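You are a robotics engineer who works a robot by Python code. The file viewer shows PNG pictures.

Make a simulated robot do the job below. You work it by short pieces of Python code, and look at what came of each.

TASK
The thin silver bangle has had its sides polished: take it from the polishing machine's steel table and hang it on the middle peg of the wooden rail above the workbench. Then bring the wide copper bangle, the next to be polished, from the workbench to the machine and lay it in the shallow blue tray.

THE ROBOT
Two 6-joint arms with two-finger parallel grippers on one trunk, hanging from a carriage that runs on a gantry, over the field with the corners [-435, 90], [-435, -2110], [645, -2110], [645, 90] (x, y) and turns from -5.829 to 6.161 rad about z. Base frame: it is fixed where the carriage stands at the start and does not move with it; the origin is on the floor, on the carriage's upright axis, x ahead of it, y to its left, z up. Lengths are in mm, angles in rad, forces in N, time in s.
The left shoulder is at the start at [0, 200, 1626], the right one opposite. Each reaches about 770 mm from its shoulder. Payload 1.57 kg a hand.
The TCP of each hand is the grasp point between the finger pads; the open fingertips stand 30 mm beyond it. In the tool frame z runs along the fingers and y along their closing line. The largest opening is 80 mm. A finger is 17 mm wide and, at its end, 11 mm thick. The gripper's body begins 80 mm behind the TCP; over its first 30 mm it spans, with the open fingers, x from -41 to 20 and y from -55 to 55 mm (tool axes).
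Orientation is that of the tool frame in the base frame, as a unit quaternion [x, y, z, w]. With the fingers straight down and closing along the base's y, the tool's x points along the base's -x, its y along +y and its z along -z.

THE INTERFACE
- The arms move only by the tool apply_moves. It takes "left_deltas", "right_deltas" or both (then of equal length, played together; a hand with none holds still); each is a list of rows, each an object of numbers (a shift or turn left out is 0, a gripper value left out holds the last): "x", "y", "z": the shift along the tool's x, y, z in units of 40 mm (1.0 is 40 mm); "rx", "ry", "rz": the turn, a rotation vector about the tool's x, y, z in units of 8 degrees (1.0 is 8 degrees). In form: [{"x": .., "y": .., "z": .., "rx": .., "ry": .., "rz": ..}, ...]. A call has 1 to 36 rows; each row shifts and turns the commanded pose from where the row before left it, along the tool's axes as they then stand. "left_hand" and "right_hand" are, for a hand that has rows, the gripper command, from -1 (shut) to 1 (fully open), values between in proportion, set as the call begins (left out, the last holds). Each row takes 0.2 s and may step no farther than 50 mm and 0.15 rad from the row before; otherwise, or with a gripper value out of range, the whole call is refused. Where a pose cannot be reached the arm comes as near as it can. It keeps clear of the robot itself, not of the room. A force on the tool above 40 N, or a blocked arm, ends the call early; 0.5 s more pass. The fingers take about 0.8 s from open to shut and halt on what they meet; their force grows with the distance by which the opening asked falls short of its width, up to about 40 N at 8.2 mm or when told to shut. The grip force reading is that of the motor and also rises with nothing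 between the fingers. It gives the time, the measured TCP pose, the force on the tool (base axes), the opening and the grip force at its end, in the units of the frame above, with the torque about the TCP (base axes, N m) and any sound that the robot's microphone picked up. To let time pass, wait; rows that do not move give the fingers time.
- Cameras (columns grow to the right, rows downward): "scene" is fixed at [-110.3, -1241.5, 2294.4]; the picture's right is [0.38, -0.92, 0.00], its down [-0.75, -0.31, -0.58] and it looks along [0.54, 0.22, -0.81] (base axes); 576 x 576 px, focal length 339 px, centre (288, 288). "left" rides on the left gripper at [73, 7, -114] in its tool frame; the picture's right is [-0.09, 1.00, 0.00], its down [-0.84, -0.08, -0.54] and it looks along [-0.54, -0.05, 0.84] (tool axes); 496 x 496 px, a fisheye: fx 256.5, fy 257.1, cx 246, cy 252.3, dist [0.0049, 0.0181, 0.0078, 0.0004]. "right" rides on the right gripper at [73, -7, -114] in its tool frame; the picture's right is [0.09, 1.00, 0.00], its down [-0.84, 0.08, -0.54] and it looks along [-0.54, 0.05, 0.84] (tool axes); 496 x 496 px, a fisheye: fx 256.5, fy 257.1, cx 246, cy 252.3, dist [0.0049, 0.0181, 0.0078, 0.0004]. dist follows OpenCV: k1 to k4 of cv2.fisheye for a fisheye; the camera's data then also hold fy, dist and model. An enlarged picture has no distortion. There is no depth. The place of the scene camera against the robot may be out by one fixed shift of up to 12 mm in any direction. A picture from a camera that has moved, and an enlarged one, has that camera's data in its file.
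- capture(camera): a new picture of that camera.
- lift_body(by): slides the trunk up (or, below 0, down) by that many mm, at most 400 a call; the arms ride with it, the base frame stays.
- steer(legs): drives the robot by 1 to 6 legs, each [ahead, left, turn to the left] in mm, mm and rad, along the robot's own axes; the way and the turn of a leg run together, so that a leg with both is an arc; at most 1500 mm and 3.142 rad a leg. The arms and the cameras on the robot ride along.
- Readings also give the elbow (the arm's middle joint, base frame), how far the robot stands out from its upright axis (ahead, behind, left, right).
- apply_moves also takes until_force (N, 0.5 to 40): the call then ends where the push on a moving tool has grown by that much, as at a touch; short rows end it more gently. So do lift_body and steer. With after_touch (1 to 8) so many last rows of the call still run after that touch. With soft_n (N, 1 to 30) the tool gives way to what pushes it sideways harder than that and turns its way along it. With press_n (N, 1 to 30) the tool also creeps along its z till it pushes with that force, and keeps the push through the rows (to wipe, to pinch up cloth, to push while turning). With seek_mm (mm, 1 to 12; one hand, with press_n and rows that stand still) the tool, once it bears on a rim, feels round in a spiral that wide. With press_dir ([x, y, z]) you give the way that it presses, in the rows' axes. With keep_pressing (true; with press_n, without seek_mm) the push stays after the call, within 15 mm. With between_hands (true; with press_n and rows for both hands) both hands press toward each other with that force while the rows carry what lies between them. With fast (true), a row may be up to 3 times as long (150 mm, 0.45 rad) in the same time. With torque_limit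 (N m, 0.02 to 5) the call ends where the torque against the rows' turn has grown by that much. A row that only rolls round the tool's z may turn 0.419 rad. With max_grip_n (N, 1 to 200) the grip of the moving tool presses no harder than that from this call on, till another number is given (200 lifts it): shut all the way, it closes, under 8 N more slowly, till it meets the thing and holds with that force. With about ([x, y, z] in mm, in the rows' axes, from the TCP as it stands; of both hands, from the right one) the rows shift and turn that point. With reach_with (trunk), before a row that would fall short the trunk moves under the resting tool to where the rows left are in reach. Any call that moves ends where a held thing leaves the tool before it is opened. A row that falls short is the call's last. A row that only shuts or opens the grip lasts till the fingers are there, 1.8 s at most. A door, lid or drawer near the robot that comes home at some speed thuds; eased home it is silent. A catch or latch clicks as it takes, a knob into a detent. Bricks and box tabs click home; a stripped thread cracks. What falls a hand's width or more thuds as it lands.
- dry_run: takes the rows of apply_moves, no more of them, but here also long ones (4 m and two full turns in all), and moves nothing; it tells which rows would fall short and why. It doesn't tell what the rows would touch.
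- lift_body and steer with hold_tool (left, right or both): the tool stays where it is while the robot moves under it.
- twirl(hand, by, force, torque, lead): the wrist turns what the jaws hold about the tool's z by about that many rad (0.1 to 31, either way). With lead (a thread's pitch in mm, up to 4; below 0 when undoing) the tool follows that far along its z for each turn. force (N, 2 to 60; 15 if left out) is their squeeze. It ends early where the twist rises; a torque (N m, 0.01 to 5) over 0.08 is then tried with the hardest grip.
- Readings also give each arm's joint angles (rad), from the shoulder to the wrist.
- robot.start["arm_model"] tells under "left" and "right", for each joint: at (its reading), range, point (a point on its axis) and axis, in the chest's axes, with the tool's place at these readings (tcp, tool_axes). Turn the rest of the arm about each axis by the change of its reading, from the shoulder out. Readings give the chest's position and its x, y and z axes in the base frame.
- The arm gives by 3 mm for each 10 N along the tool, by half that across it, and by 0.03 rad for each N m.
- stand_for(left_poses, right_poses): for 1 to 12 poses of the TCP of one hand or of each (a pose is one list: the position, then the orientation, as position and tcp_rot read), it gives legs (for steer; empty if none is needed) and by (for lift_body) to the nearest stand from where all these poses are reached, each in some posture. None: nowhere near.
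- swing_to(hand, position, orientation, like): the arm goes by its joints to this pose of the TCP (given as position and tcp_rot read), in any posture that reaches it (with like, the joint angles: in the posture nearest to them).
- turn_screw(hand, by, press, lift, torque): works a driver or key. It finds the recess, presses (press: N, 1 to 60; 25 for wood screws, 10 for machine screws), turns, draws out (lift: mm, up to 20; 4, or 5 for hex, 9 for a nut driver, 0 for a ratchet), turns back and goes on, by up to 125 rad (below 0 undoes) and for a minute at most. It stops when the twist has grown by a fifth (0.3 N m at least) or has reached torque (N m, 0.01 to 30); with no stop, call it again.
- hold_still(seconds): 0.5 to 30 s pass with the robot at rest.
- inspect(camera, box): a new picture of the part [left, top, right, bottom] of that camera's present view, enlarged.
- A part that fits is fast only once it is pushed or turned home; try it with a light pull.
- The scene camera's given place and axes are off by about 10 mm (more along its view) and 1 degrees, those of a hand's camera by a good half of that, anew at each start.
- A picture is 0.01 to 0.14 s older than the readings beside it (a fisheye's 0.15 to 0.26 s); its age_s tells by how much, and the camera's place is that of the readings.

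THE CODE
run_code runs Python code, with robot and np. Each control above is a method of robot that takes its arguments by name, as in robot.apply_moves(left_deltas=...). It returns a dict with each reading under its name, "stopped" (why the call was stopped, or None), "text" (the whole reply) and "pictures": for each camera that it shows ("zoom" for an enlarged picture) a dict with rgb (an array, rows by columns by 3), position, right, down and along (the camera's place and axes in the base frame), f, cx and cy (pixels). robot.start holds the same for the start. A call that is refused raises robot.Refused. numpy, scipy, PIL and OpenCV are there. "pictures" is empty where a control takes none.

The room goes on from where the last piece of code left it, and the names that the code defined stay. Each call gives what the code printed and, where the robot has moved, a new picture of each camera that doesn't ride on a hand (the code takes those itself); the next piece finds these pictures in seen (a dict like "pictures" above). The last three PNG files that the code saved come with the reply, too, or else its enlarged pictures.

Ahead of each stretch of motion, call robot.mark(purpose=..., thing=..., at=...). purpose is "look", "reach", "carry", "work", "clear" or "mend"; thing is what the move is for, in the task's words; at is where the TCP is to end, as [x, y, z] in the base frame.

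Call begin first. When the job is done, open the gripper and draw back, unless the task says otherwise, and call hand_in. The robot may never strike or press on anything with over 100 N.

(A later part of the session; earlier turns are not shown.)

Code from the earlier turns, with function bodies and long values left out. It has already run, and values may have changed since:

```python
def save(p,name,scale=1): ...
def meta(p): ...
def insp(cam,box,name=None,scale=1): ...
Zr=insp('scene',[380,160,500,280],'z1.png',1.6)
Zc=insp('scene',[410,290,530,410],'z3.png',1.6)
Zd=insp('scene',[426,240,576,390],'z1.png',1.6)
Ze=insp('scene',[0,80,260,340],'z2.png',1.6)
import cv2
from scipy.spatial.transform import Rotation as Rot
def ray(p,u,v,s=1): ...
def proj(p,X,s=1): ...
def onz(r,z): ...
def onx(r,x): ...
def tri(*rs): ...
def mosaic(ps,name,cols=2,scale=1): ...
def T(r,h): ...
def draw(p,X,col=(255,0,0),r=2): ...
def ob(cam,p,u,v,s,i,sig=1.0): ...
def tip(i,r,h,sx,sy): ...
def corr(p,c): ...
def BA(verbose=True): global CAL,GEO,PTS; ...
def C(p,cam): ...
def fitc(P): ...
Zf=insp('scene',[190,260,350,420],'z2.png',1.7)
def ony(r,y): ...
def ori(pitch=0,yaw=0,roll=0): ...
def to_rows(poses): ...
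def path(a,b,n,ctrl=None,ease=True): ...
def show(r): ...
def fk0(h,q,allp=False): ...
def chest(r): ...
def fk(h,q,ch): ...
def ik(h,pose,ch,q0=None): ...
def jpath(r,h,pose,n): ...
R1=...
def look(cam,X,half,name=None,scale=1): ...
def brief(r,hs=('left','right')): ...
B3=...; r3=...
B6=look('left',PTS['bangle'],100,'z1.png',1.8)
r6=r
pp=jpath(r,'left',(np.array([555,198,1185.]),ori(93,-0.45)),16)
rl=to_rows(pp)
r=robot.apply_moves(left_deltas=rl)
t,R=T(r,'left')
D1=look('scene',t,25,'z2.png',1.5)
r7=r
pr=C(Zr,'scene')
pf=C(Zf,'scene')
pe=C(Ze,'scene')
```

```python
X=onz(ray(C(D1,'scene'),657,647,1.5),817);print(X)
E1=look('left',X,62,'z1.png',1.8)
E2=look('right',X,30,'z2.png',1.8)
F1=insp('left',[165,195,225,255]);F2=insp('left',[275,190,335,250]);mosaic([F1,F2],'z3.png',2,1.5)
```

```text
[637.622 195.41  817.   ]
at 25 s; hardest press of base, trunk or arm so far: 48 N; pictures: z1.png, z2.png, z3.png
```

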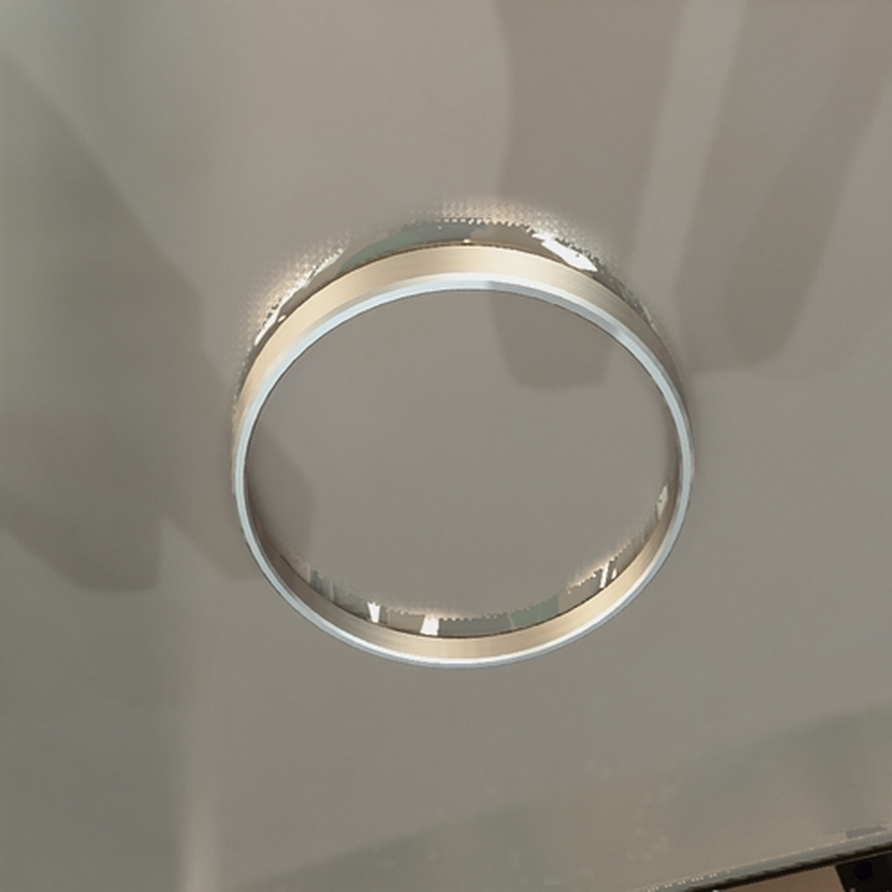

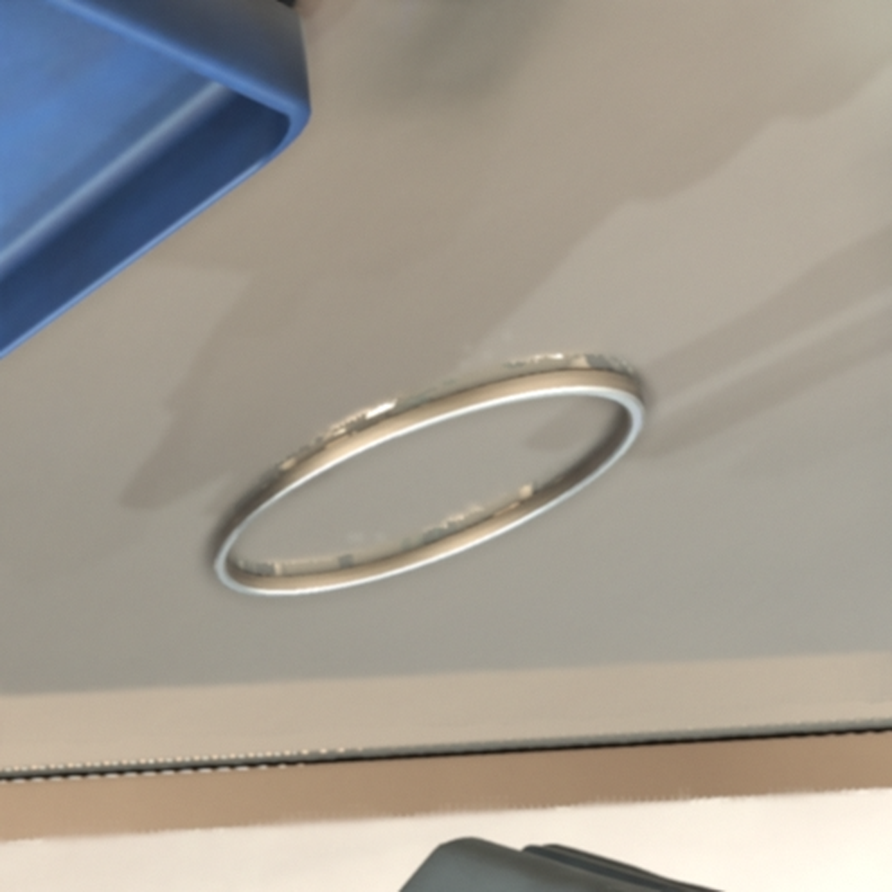

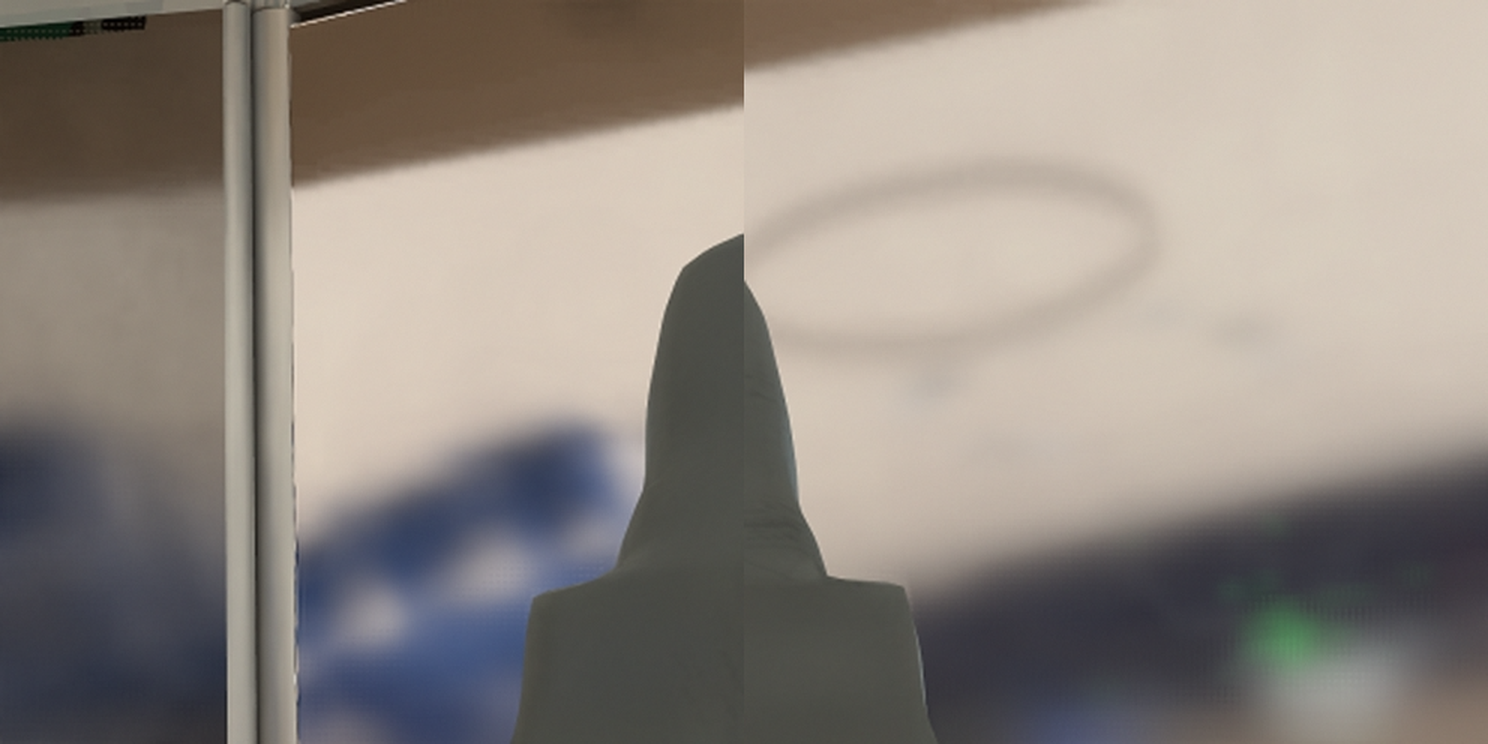

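```python
F1=insp('left',[205,195,295,285],'z1.png',1.8)
uv1=((465,283),(240,472),(685,468),(455,662),(300,353),(620,328),(300,603),(620,597))
uv2=((219,568),(640,410),(275,592),(570,390),(400,430),(450,553),(300,482),(560,498))
for z in(812,814,816,818):
    a=fitc(np.array([onz(ray(C(E1,'left'),*uv,1.8),z) for uv in uv1]));b=fitc(np.array([onz(ray(C(E2,'right'),*uv,1.8),z) for uv in uv2]))
    c=fitc(np.array([onz(ray(C(B6,'left'),*uv,1.8),z) for uv in((460,290),(252,478),(662,455),(450,649))]))
    print(z,a[0],b[0],c[0])
p=C(E1,'left');A=onz(ray(p,465,283,1.8),816);print(A,onx(ray(p,465,243,1.8),A[0]-1))
A=onz(ray(p,455,662,1.8),816);print(A,onx(ray(p,455,635,1.8),A[0]-1))
for uv in((232,472),(247,472),(678,468),(693,468)): print(onz(ray(p,*uv,1.8),815.7))
r=robot.capture(camera='left');print(r['text'])
```

```text
812 [639.626 196.568  32.304] [644.166 205.961  32.919] [568.346 193.432  33.309]
814 [637.658 196.644  31.893] [642.177 203.079  32.689] [567.185 193.5    32.837]
816 [635.69  196.721  31.482] [640.189 200.197  32.46 ] [566.023 193.569  32.365]
818 [633.722 196.797  31.07 ] [638.2   197.314  32.23 ] [564.861 193.637  31.892]
[604.551 199.721 816.   ] [603.551 200.088 811.251]
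[667.042 191.985 816.   ] [666.042 192.334 811.56 ]
[626.891 165.051 815.7  ]
[627.14  167.094 815.7  ]
[633.831 227.337 815.7  ]
[634.093 229.484 815.7  ]
taken
at 25 s; hardest press of base, trunk or arm so far: 48 N; pictures: z1.png
```

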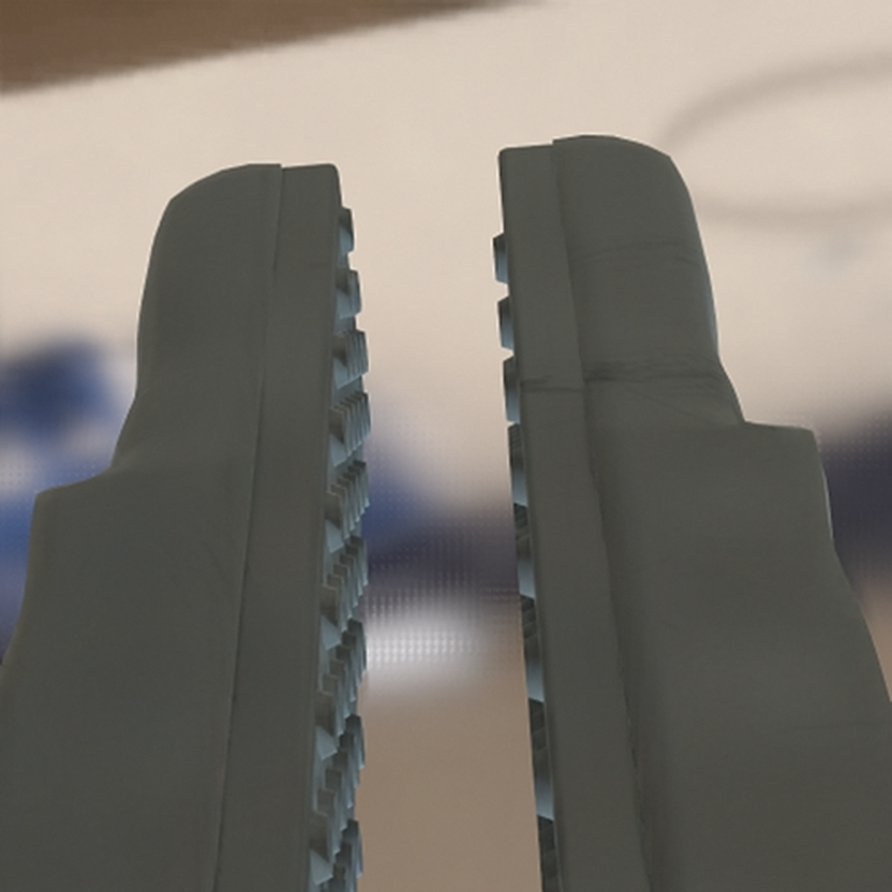

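```python
r=r7;ch=chest(r)
for pt in(4,5,6,7,8):
    x=638.5-30*np.sin(np.radians(pt))
    print(pt,[(z,)+tuple(ik('left',(np.array([x,197,z]),ori(pt)),ch)[0][[1,3,5]].round(2).tolist()) for z in range(890,950,2) if ik('left',(np.array([x,197,z]),ori(pt)),ch)[1]<0.1])
print(fk('left',r3['left_joint angles'],chest(r3))[0],r3['left_position'])
print(fk('left',r7['left_joint angles'],chest(r7))[0],r7['left_position'])
```

```text
4 []
5 [(922, 0.72, 0.28, -0.91)]
6 [(918, 0.69, 0.33, -0.91)]
7 [(914, 0.67, 0.35, -0.9), (916, 0.64, 0.43, -0.94)]
8 [(910, 0.65, 0.36, -0.87), (912, 0.62, 0.43, -0.91), (914, 0.6, 0.48, -0.95)]
[560.303 193.194 865.433] [560.3, 192.0, 867.7]
[616.28  197.576 938.112] [615.9, 199.1, 937.7]
at 25 s; hardest press of base, trunk or arm so far: 48 N; pictures: none, as the robot has not moved
```

```python
robot.mark(purpose='mend',thing='thin silver bangle',at=[635,197,842])
rl=to_rows(jpath(r,'left',(np.array([635.5,197,915.5]),ori(7)),8))
d=robot.dry_run(left_deltas=rl)['text'];print(d)
if 'every row' in d:
    r=robot.apply_moves(left_deltas=rl,left_hand=1);brief(r,['left'])
    if not r['stopped']:
        r=robot.lift_body(by=862-r['left_position'][2]);brief(r)
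        G1=look('left',[637,197,816],90,'z1.png',1.8);r8=r
```

```text
every row is in reach
stopped None t 27.1 base [209.4, 2.6, -0.008] chest [209.6, 0.4, 1506.4] out [454.0, 184.0, 263.0, 263.0]
left [635.8, 195.7, 916.7] [0.0, 0.998, -0.002, 0.063] F [0.4, -1.0, 0.3] open 79.4 grip 0.0 q [0.0, 0.618, 0.0, 0.466, 0.003, -0.956, 0.005]
  | hardest press of base, trunk or arm so far: 48 N
  | stops so far: 1
stopped None t 28.5 base [209.4, 2.6, -0.008] chest [210.4, 0.0, 1452.7] out [455.0, 184.0, 263.0, 263.0]
left [635.1, 195.4, 861.3] [0.0, 0.998, -0.002, 0.063] F [-0.4, -0.8, 0.6] open 79.4 grip 0.1 q [0.0, 0.628, 0.0, 0.443, 0.003, -0.944, 0.005]
right [489.2, -201.0, 1025.2] [0.007, 0.907, -0.004, 0.422] F [-0.2, 0.4, 0.4] open 79.8 grip 0.0 q [-0.012, -0.546, 0.0, 2.232, -0.019, -0.815, 0.023]
  | hardest press of base, trunk or arm so far: 48 N
  | stops so far: 1
at 29 s; hardest press of base, trunk or arm so far: 48 N; pictures: scene, z1.png
```

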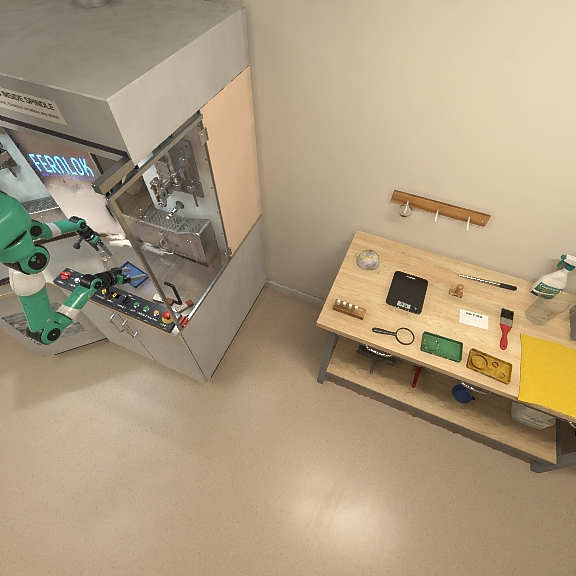

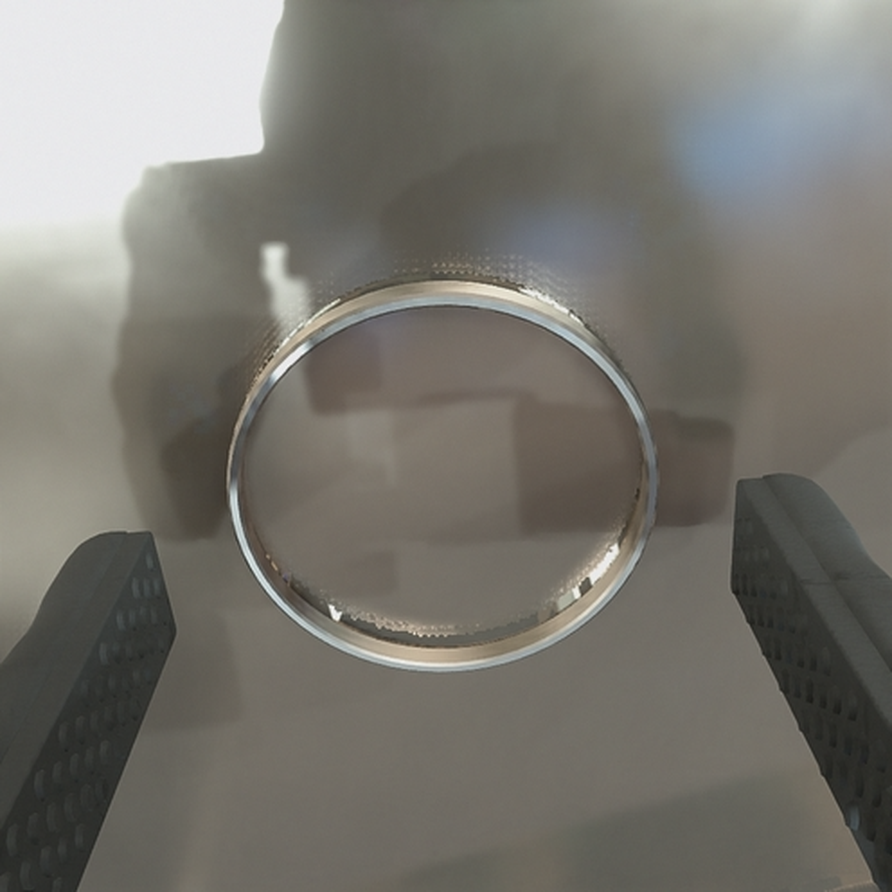

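```python
for z in(812,814,816,818):
    print(z,fitc(np.array([onz(ray(C(G1,'left'),*uv,1.8),z) for uv in((445,301),(234,490),(651,480),(440,666))]))[0])
t,R=T(r,'left');print(t+R@[0,0,30],t+R@[8.5,0,30])
```

```text
812 [642.658 196.513  33.124]
814 [641.487 196.582  32.696]
816 [640.316 196.65   32.267]
818 [639.145 196.719  31.839]
[638.873 195.28  831.538] [630.44  195.278 830.47 ]
at 29 s; hardest press of base, trunk or arm so far: 48 N; pictures: none, as the robot has not moved
```

```python
def wrow(R,d,w=(0,0,0)):
    d=R.T@np.array(d,float)/40;w=R.T@np.array(w,float)/8
    return dict(zip(('x','y','z','rx','ry','rz'),map(float,[*d,*w])))
rl=[wrow(R,[4.5,1.3,4.5])]
d=robot.dry_run(left_deltas=rl)['text'];print(d)
if 'every row' in d:
    r=robot.apply_moves(left_deltas=rl);brief(r,['left'])
    r=robot.lift_body(by=837-r['left_position'][2],until_force=2.5);brief(r,['left'])
    G2=look('left',[640,197,816],100,'z1.png',1.8);r9=r
```

```text
every row is in reach
stopped None t 29.3 base [209.4, 2.6, -0.008] chest [210.4, 0.0, 1452.7] out [459.0, 184.0, 263.0, 263.0]
left [639.2, 197.8, 867.8] [0.0, 0.998, -0.002, 0.063] F [-0.2, -0.4, 0.3] open 79.4 grip 0.2 q [0.003, 0.642, 0.0, 0.438, 0.003, -0.953, 0.002]
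  | hardest press of base, trunk or arm so far: 48 N
  | stops so far: 1
stopped the force on the tool changed by as much as was asked; the commanded pose is now the measured one t 31.6 base [209.4, 2.6, -0.008] chest [209.7, 0.9, 1427.2] out [460.0, 184.0, 263.0, 263.0]
left [641.1, 197.8, 844.4] [0.001, 0.998, -0.001, 0.063] F [0.5, 0.5, -0.2] open 79.4 grip 0.6 q [0.002, 0.653, 0.0, 0.417, 0.002, -0.946, 0.003]
  | hardest press of base, trunk or arm so far: 48 N
  | stops so far: 1
  | stopped: the force on the tool changed by as much as was asked; the commanded pose is now the measured one
at 32 s; hardest press of base, trunk or arm so far: 48 N; pictures: scene, z1.png
```

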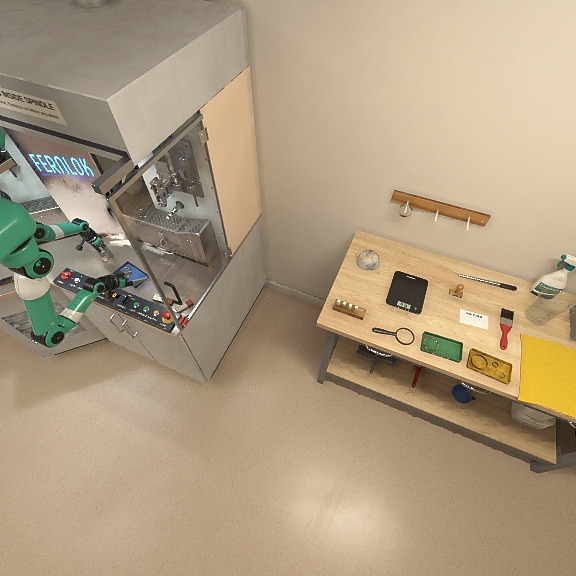

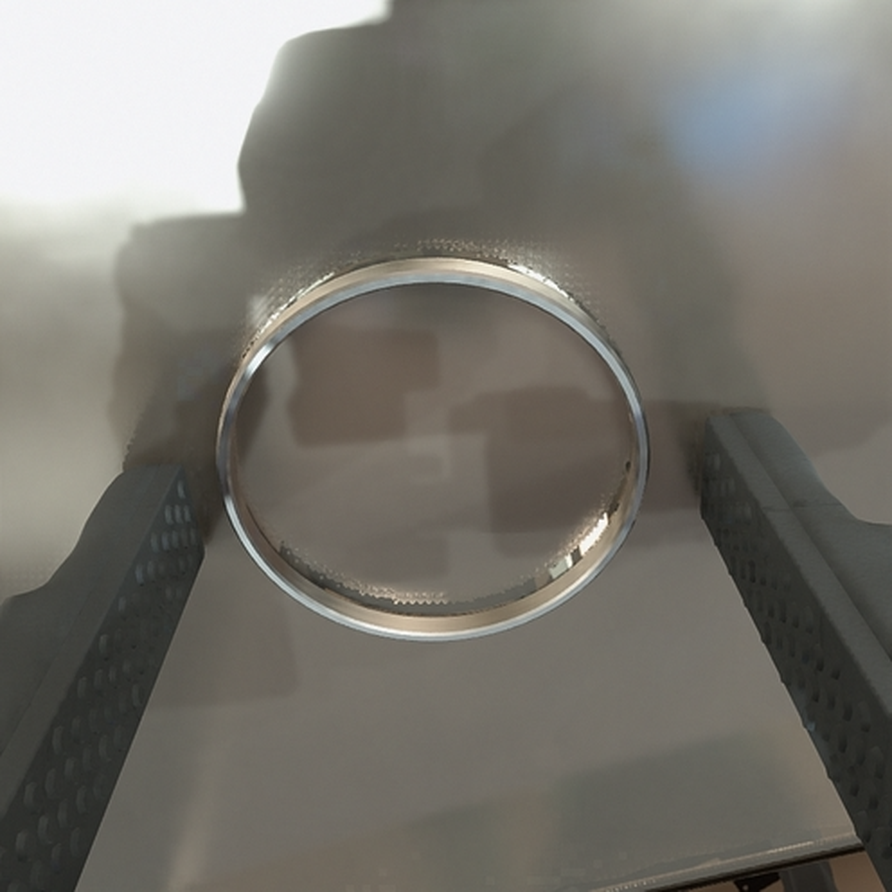

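```python
def ring_edges(pic,cam,c,Rm,rad,span=2.5,angs=None,sign=-1):
    p=C(pic,cam);g=cv2.GaussianBlur(np.asarray(pic['rgb'])[...,2].astype('float32'),(0,0),0.6);out=[]
    for a in (np.radians(np.arange(0,360,5)) if angs is None else angs):
        rr=np.linspace(rad-span,rad+span,61);X=c+np.outer(rr*np.cos(a),Rm[:,0])+np.outer(rr*np.sin(a),Rm[:,1])
        uv=proj(p,X).astype('float32');s=cv2.remap(g,uv[None,:,0]-0.5,uv[None,:,1]-0.5,cv2.INTER_LINEAR)[0]
        s=np.convolve(s,np.ones(17)/17,'same');k=8+np.argmax(s[8:-8]);out.append(uv[k])
    return np.array(out)
for nm,pic,rr_,uvs in(('B3',B3,r3,((445,282),(224,485),(655,470),(440,677))),('B6',B6,r6,((460,290),(252,478),(662,455),(450,649))),('G1',G1,r8,((445,301),(234,490),(651,480),(440,666))),('G2',G2,r9,((435,278),(224,462),(644,445),(430,635)))):
    p=C(pic,'left');c=fitc(np.array([onz(ray(p,*uv,1.8),816) for uv in uvs]))[0]
    e=ring_edges(pic,'left',np.array([c[0],c[1],816]),np.eye(3),c[2],span=1.8)
    c2=fitc(np.array([onz(ray(p,*uv),816) for uv in e]))
    h=p['position'][2]-816;zt=p['position'][2]-h*32.3/c2[0][2];t,R=T(rr_,'left')
    print(nm,c,c2[0],'ztop if r=32.3',round(zt,1),'tip',t+R@[0,0,30],'low',(t+R@[8.5,0,30])[2].round(1))
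_=insp('scene',[0,110,90,200],'z1.png',1.5)
```

```text
B3 [564.984 191.519  32.185] [565.111 191.655  32.512] ztop if r=32.3 817.1 tip [561.979 191.94  837.747] low 837.3
B6 [566.023 193.569  32.365] [565.988 193.324  32.787] ztop if r=32.3 818.0 tip [562.419 192.2   812.644] low 812.2
G1 [640.316 196.65   32.267] [640.164 196.643  32.621] ztop if r=32.3 817.5 tip [638.873 195.28  831.538] low 830.5
G2 [640.831 195.734  32.675] [640.535 195.408  32.966] ztop if r=32.3 818.7 tip [644.872 197.736 814.638] low 813.6
at 32 s; hardest press of base, trunk or arm so far: 48 N; pictures: z1.png
```

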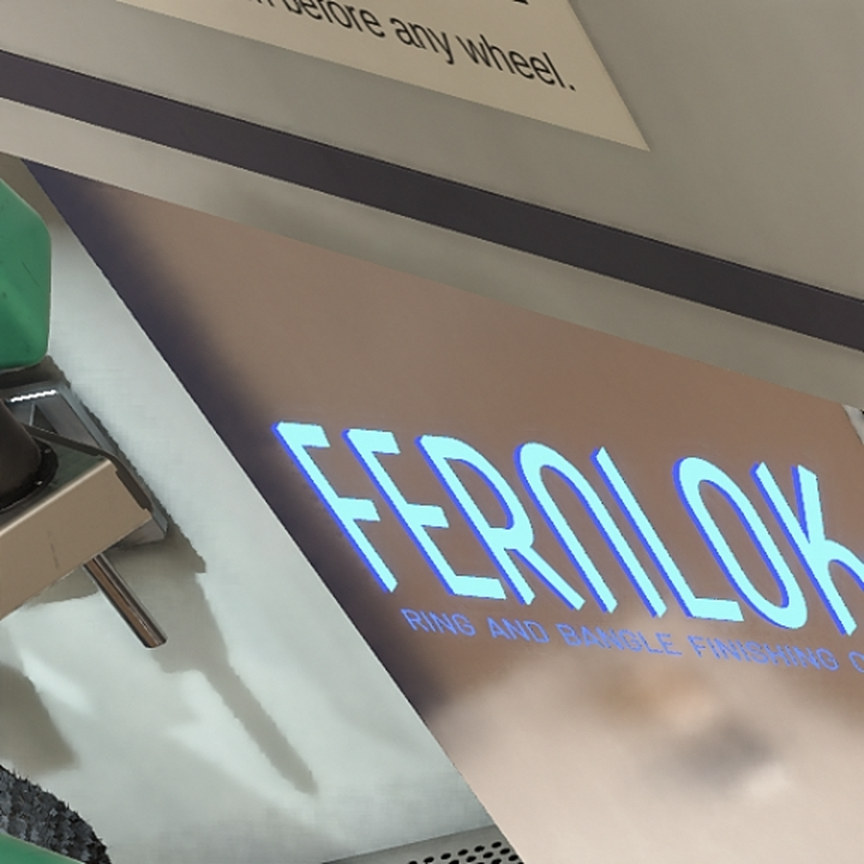

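```python
t,R=T(r,'left')
r=robot.apply_moves(left_deltas=[wrow(R,[-0.5,-1,-1.0])],left_hand=-1,max_grip_n=30);brief(r,['left'])
BOX=[165,140,335,310]
H0=insp('left',BOX)
r=robot.lift_body(by=8);brief(r,['left'])
H1=insp('left',BOX)
r=robot.hold_still(seconds=1.0);brief(r,['left'])
H2=insp('left',BOX)
def cmp(a,b):
    A=np.asarray(a['rgb'])[...,1];B=np.asarray(b['rgb'])[...,1];return {'rgb':np.dstack([A,B,B])}
mosaic([H0,H2,cmp(H0,H1),cmp(H1,H2)],'z1.png',2,1.3)
```

```text
stopped None t 32.9 base [209.4, 2.6, -0.008] chest [209.7, 1.0, 1427.4] out [461.0, 183.0, 263.0, 263.0]
left [640.8, 196.0, 842.0] [0.001, 0.998, 0.001, 0.063] F [0.6, 0.3, 2.1] open 64.6 grip 26.1 q [-0.002, 0.663, 0.0, 0.394, -0.002, -0.93, 0.009]
  | hardest press of base, trunk or arm so far: 48 N
  | stops so far: 1
stopped None t 33.9 base [209.4, 2.6, -0.008] chest [209.5, 0.5, 1435.7] out [459.0, 184.0, 263.0, 264.0]
left [639.4, 196.0, 851.0] [0.0, 0.998, 0.001, 0.062] F [0.2, 0.3, -0.4] open 64.6 grip 27.4 q [-0.002, 0.649, 0.0, 0.422, -0.002, -0.946, 0.009]
  | hardest press of base, trunk or arm so far: 48 N
  | stops so far: 1
stopped None t 34.9 base [209.4, 2.6, -0.008] chest [209.6, 0.5, 1435.8] out [459.0, 184.0, 263.0, 264.0]
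left [639.6, 196.0, 851.1] [0.0, 0.998, 0.001, 0.062] F [0.1, 0.1, -0.1] open 64.6 grip 26.6 q [-0.002, 0.648, 0.0, 0.424, -0.002, -0.946, 0.01]
  | hardest press of base, trunk or arm so far: 48 N
  | stops so far: 1
at 35 s; hardest press of base, trunk or arm so far: 48 N; pictures: scene, z1.png
```

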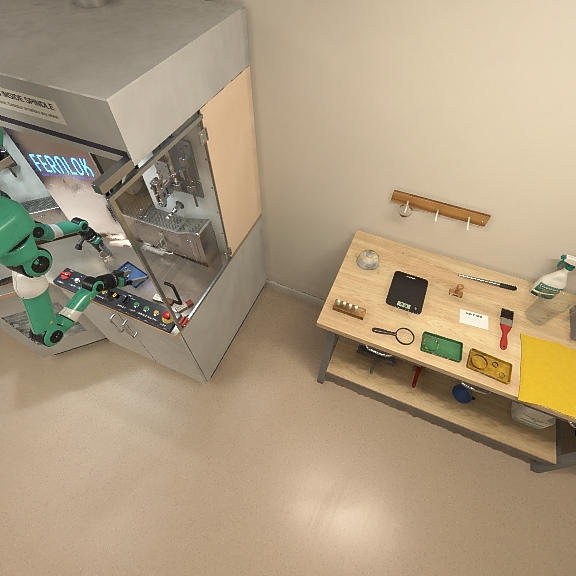

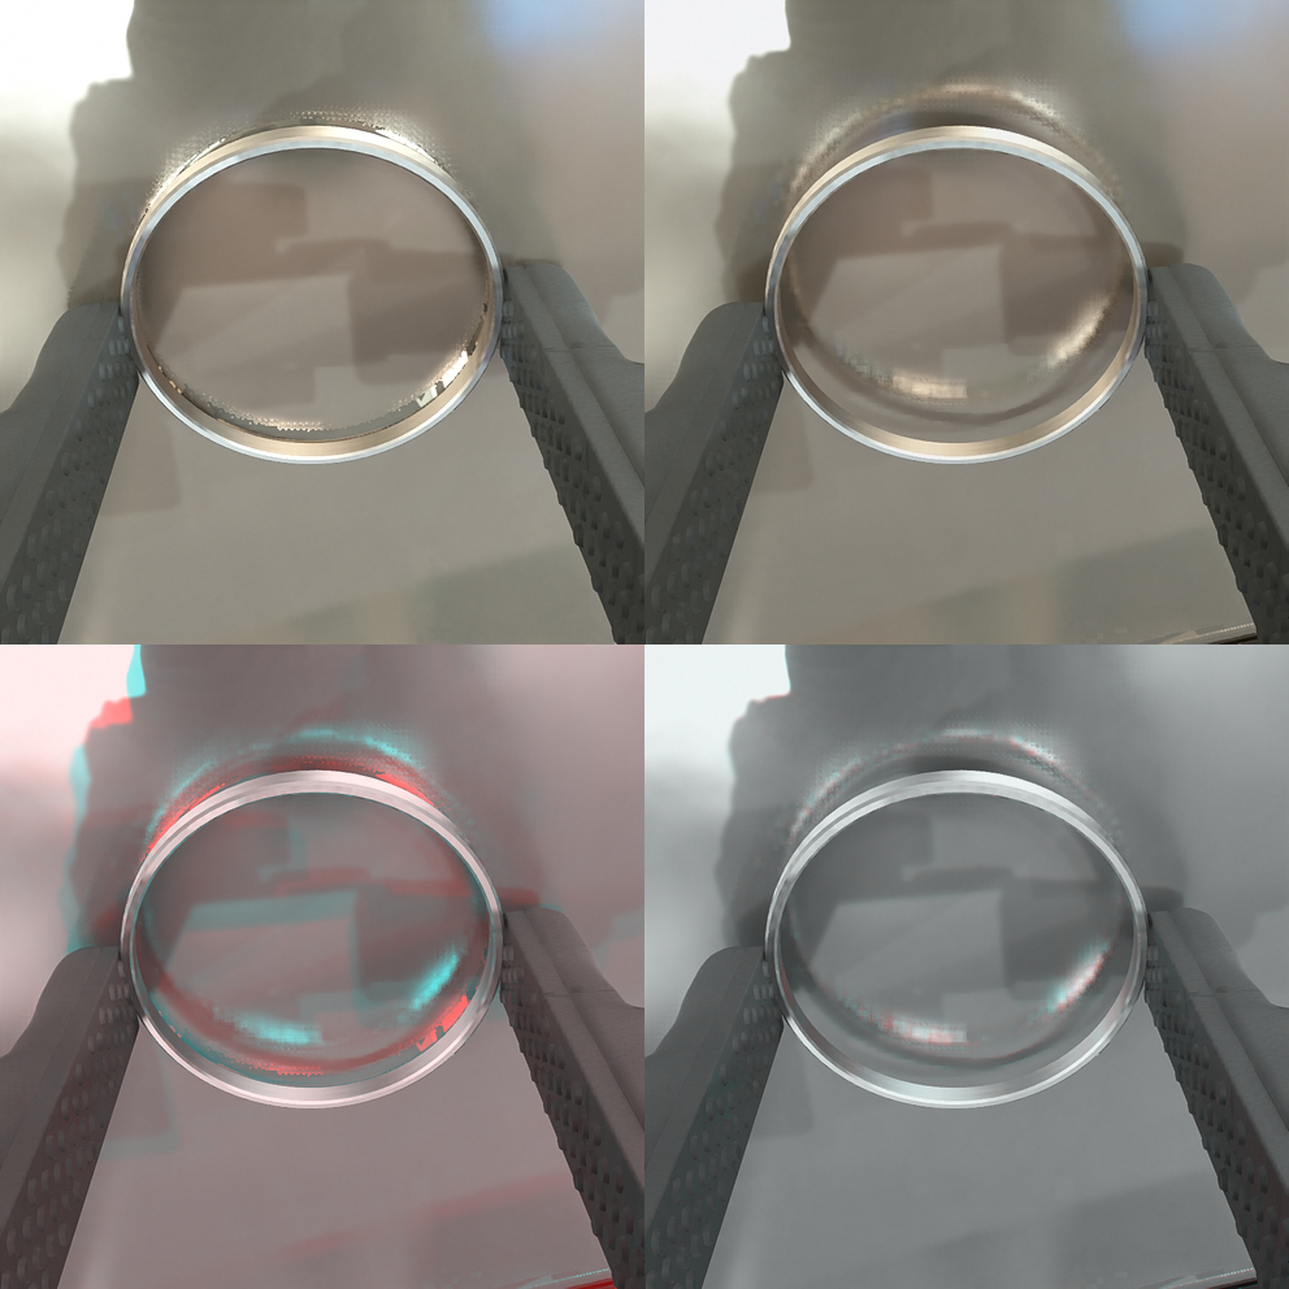

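```python
robot.mark(purpose='carry',thing='thin silver bangle',at=[1220,-1410,1168])
r=robot.lift_body(by=28);brief(r,['left'])
PP=jpath(r,'left',(np.array([565,198,1175.]),ori(95,-0.45)),22)
for p_,R_ in PP[:10]: print(p_.round(),(p_+R_@[38,0,26]).round(),(p_+R_@[95,0,-114]).round())
RL=to_rows(PP);d=robot.dry_run(left_deltas=RL)['text'];print(d,max((p_+R_@[-30,0,33])[0] for p_,R_ in PP))
if 'every row' in d and min((p_+R_@[38,0,26])[2] for p_,R_ in PP)>822:
    r=robot.apply_moves(left_deltas=RL[:9]);brief(r,['left'])
    H3=insp('left',BOX);mosaic([H3,cmp(H2,H3)],'z1.png',2,1.3)
```

```text
stopped None t 35.8 base [209.4, 2.6, -0.008] chest [209.0, -0.2, 1464.3] out [459.0, 184.0, 263.0, 264.0]
left [639.2, 196.2, 877.3] [0.0, 0.998, 0.001, 0.063] F [0.7, 0.7, 0.3] open 64.6 grip 26.7 q [-0.002, 0.656, 0.0, 0.408, -0.002, -0.935, 0.009]
  | hardest press of base, trunk or arm so far: 48 N
  | stops so far: 1
[639. 196. 877.] [605. 196. 847.] [531. 196. 978.]
[644. 197. 875.] [610. 197. 843.] [531. 196. 972.]
[648. 199. 874.] [617. 199. 840.] [532. 197. 965.]
[653. 200. 873.] [624. 200. 838.] [532. 197. 958.]
[659. 202. 873.] [631. 202. 836.] [532. 198. 951.]
[663. 203. 875.] [638. 204. 836.] [532. 199. 944.]
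[668. 205. 879.] [646. 205. 839.] [532. 200. 938.]
[671. 206. 885.] [652. 207. 843.] [531. 200. 933.]
[673. 208. 894.] [658. 208. 851.] [529. 201. 930.]
[674. 209. 906.] [662. 209. 862.] [527. 202. 930.]
every row is in reach 717.7618590101769
stopped None t 38.2 base [209.4, 2.6, -0.008] chest [209.0, -0.2, 1464.2] out [491.0, 184.0, 263.0, 264.0]
left [674.2, 209.6, 907.1] [-0.015, 0.936, 0.017, 0.351] F [0.5, 0.0, -0.8] open 64.6 grip 26.6 q [0.007, 0.223, 0.0, 1.058, -0.082, -0.564, 0.086]
  | hardest press of base, trunk or arm so far: 48 N
  | stops so far: 1
at 38 s; hardest press of base, trunk or arm so far: 48 N; pictures: scene, z1.png
```

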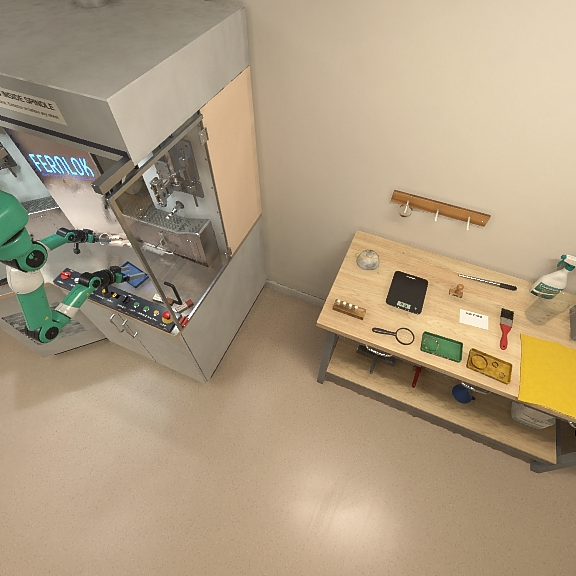

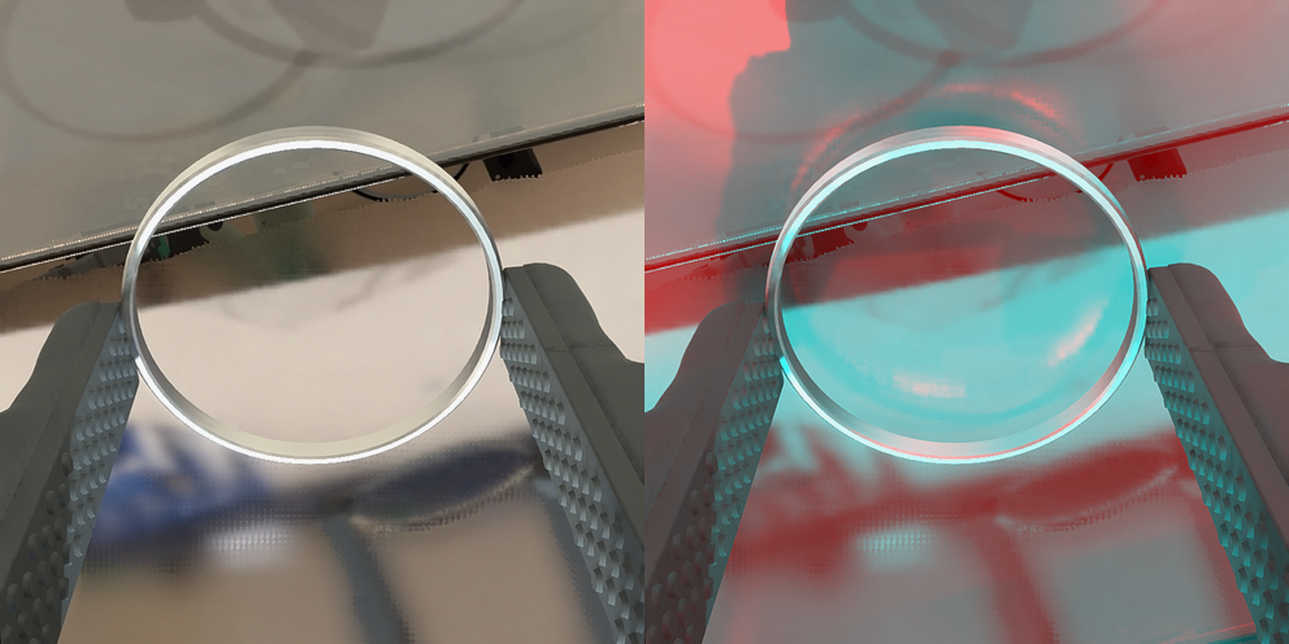

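```python
def qpath(r,h,q1,n):
    ch=chest(r);a=T(r,h);q0=np.array(r[h+'_joint angles']);q1=np.array(q1,float)
    s=np.linspace(0,1,n+1);s=0.5*s+0.5*(0.5-0.5*np.cos(np.pi*s))
    f0=fk(h,q0,ch);dp=a[0]-f0[0];dw=Rot.from_matrix(a[1]@f0[1].T).as_rotvec();out=[]
    for t in s:
        p,R=fk(h,q0+(q1-q0)*t,ch);out.append((p+dp*(1-t),Rot.from_rotvec(dw*(1-t)).as_matrix()@R))
    return out
PP=qpath(r,'left',[0,-0.33,0,1.77,0,0.22,0],14)
print([p_.round().tolist() for p_,_ in PP])
RL=to_rows(PP);d=robot.dry_run(left_deltas=RL)['text'];print(d)
if 'every row' in d:
    r=robot.apply_moves(left_deltas=RL);brief(r,['left'])
    if not r['stopped']:
        r=robot.lift_body(by=48);brief(r)
    H4=insp('left',BOX);mosaic([H4,cmp(H2,H4)],'z1.png',2,1.3)
```

```text
[[674.0, 210.0, 907.0], [675.0, 209.0, 912.0], [675.0, 207.0, 920.0], [675.0, 206.0, 929.0], [673.0, 204.0, 942.0], [670.0, 202.0, 957.0], [666.0, 201.0, 974.0], [660.0, 199.0, 994.0], [652.0, 198.0, 1015.0], [643.0, 197.0, 1037.0], [633.0, 197.0, 1058.0], [622.0, 196.0, 1078.0], [613.0, 196.0, 1096.0], [604.0, 196.0, 1111.0], [597.0, 196.0, 1123.0]]
every row is in reach
stopped None t 41.5 base [209.4, 2.6, -0.008] chest [209.0, -0.2, 1464.2] out [418.0, 184.0, 264.0, 264.0]
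left [598.6, 195.7, 1122.8] [0.002, 0.676, 0.0, 0.737] F [0.8, 0.8, -0.5] open 64.6 grip 26.2 q [-0.014, -0.326, 0.0, 1.766, 0.082, 0.22, -0.084]
  | hardest press of base, trunk or arm so far: 48 N
  | stops so far: 1
stopped None t 42.8 base [209.4, 2.6, -0.008] chest [210.4, 0.1, 1511.3] out [418.0, 184.0, 264.0, 264.0]
left [597.6, 194.8, 1170.8] [0.003, 0.676, -0.001, 0.737] F [-0.1, -0.2, 0.7] open 64.6 grip 26.3 q [-0.014, -0.328, 0.0, 1.77, 0.077, 0.216, -0.08]
right [489.2, -200.4, 1084.6] [0.006, 0.907, -0.003, 0.422] F [0.0, 0.4, 0.5] open 79.8 grip 0.0 q [-0.014, -0.546, 0.0, 2.229, -0.021, -0.812, 0.024]
  | hardest press of base, trunk or arm so far: 48 N
  | stops so far: 1
at 43 s; hardest press of base, trunk or arm so far: 48 N; pictures: scene, z1.png
```

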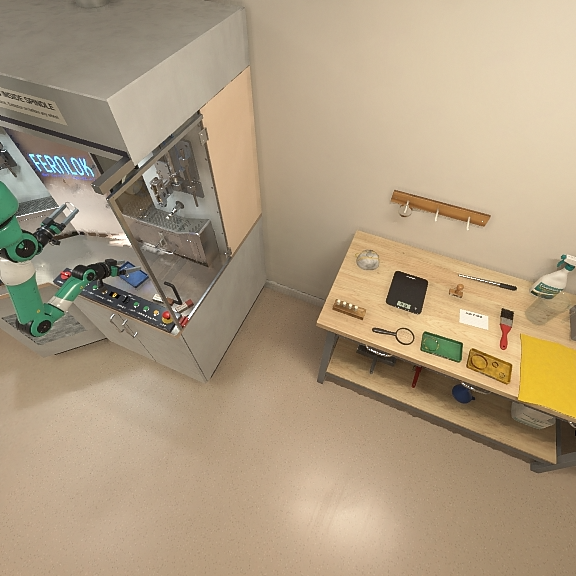

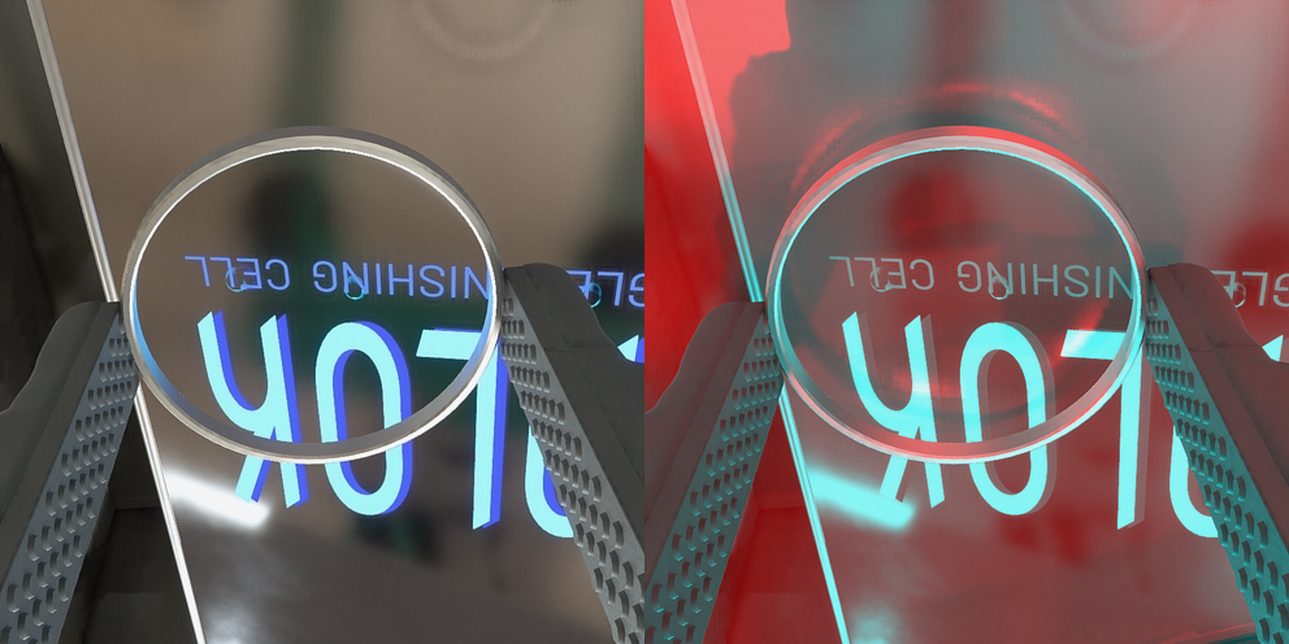

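```python
pd_=C(Zd,'scene');print('jug',onz(ray(pd_,690,465,1.6),900),'bottle',onz(ray(pd_,720,325,1.6),900),'stamp',onz(ray(pd_,183,335,1.6),900))
def legs_to(r,wps,head=None):
    x,y,h=r['robot x, y, heading'];out=[]
    for k,(X,Y) in enumerate(wps):
        dh=(head-h) if(head is not None and k==len(wps)-1) else 0
        a=h+dh/2;dx,dy=X-x,Y-y
        out.append([float(np.cos(a)*dx+np.sin(a)*dy),float(-np.sin(a)*dx+np.cos(a)*dy),float(dh)]);x,y,h=X,Y,h+dh
    return out
r=robot.steer(legs=legs_to(r,[(-125,-130),(-125,-800),(625,-1605)]));brief(r);r10=r
H5=insp('left',BOX)
L5=robot.capture(camera='left')['pictures']['left'];R5=robot.capture(camera='right')['pictures']['right']
save(L5,'z1.png',1.8);save(R5,'z2.png',1.8);save(cmp(H2,H5),'z3.png',1.3)
```

```text
jug [ 1094.782 -1999.668   900.   ] bottle [ 1243.722 -2020.609   900.   ] stamp [ 1065.101 -1628.942   900.   ]
stopped None t 53.8 base [638.2, -1559.0, 0.008] chest [639.2, -1565.9, 1511.7] out [418.0, 184.0, 264.0, 263.0]
left [1024.7, -1365.3, 1172.2] [-0.002, 0.676, 0.004, 0.737] F [0.3, -0.1, -0.3] open 64.6 grip 26.9 q [-0.014, -0.328, 0.0, 1.772, 0.077, 0.215, -0.08]
right [920.1, -1763.6, 1084.1] [0.0, 0.907, -0.001, 0.421] F [-0.4, -0.5, 0.0] open 79.8 grip 0.1 q [-0.014, -0.546, 0.0, 2.231, -0.021, -0.813, 0.024]
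  | hardest press of base, trunk or arm so far: 48 N
  | stops so far: 1
at 54 s; hardest press of base, trunk or arm so far: 48 N; pictures: scene, z1.png, z2.png, z3.png
```

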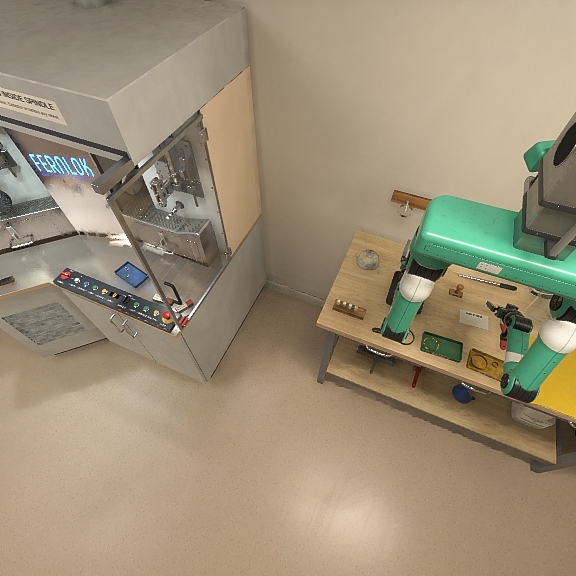

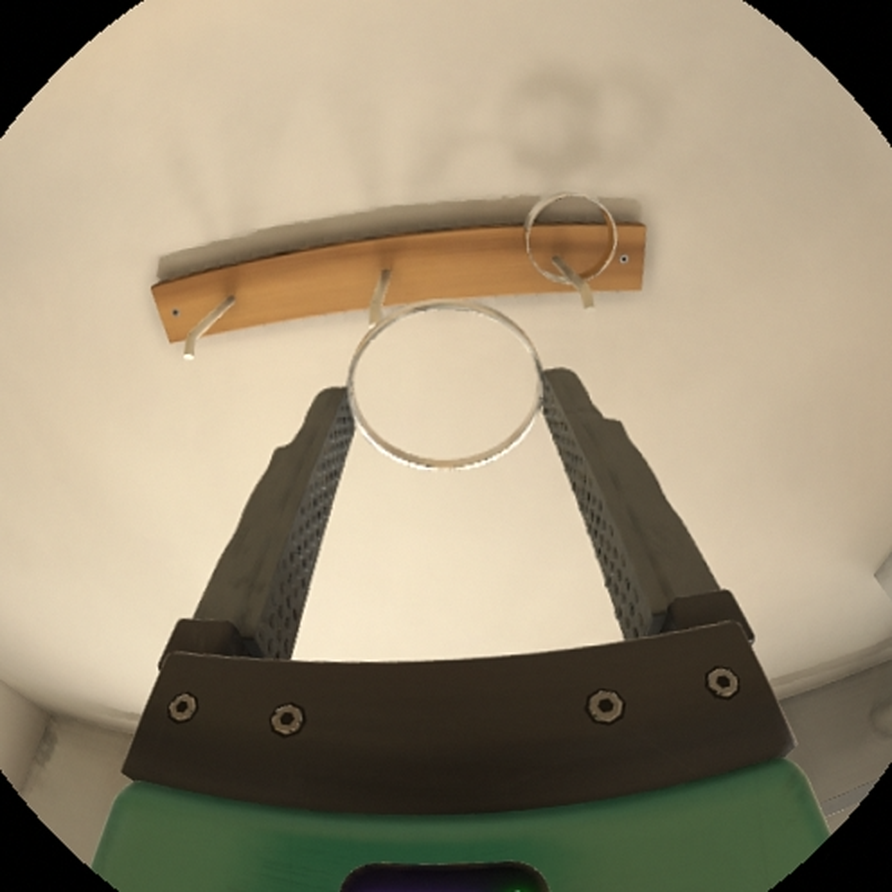

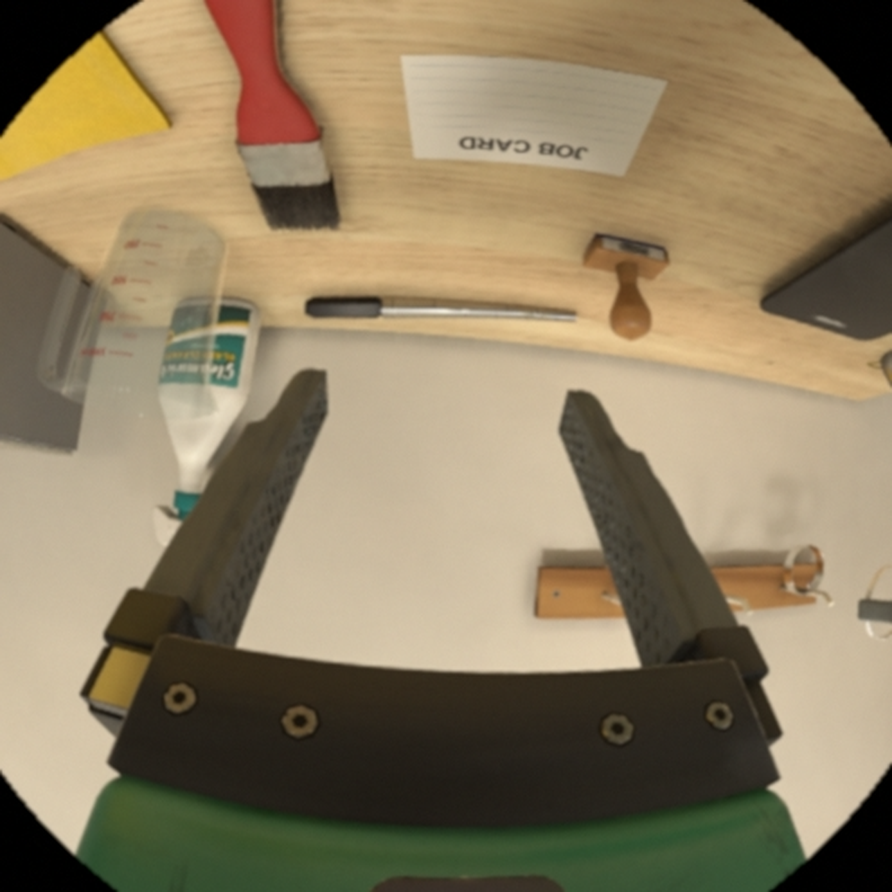

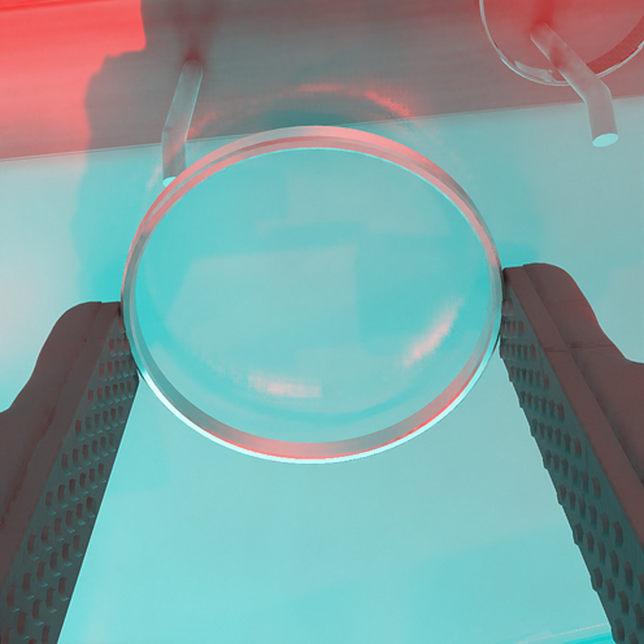

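```python
K1=insp('left',[180,135,240,195]);K2=insp('left',[75,145,140,210]);K3=insp('right',[385,305,445,365]);K4=insp('right',[290,300,350,360])
mosaic([K1,K2,K3,K4],'z1.png',2,1.3)
K5=insp('left',[280,95,370,185]);K6=insp('right',[420,290,480,350])
mosaic([K5,K6],'z2.png',2,1.3)
```

```text
at 54 s; hardest press of base, trunk or arm so far: 48 N; pictures: z1.png, z2.png
```

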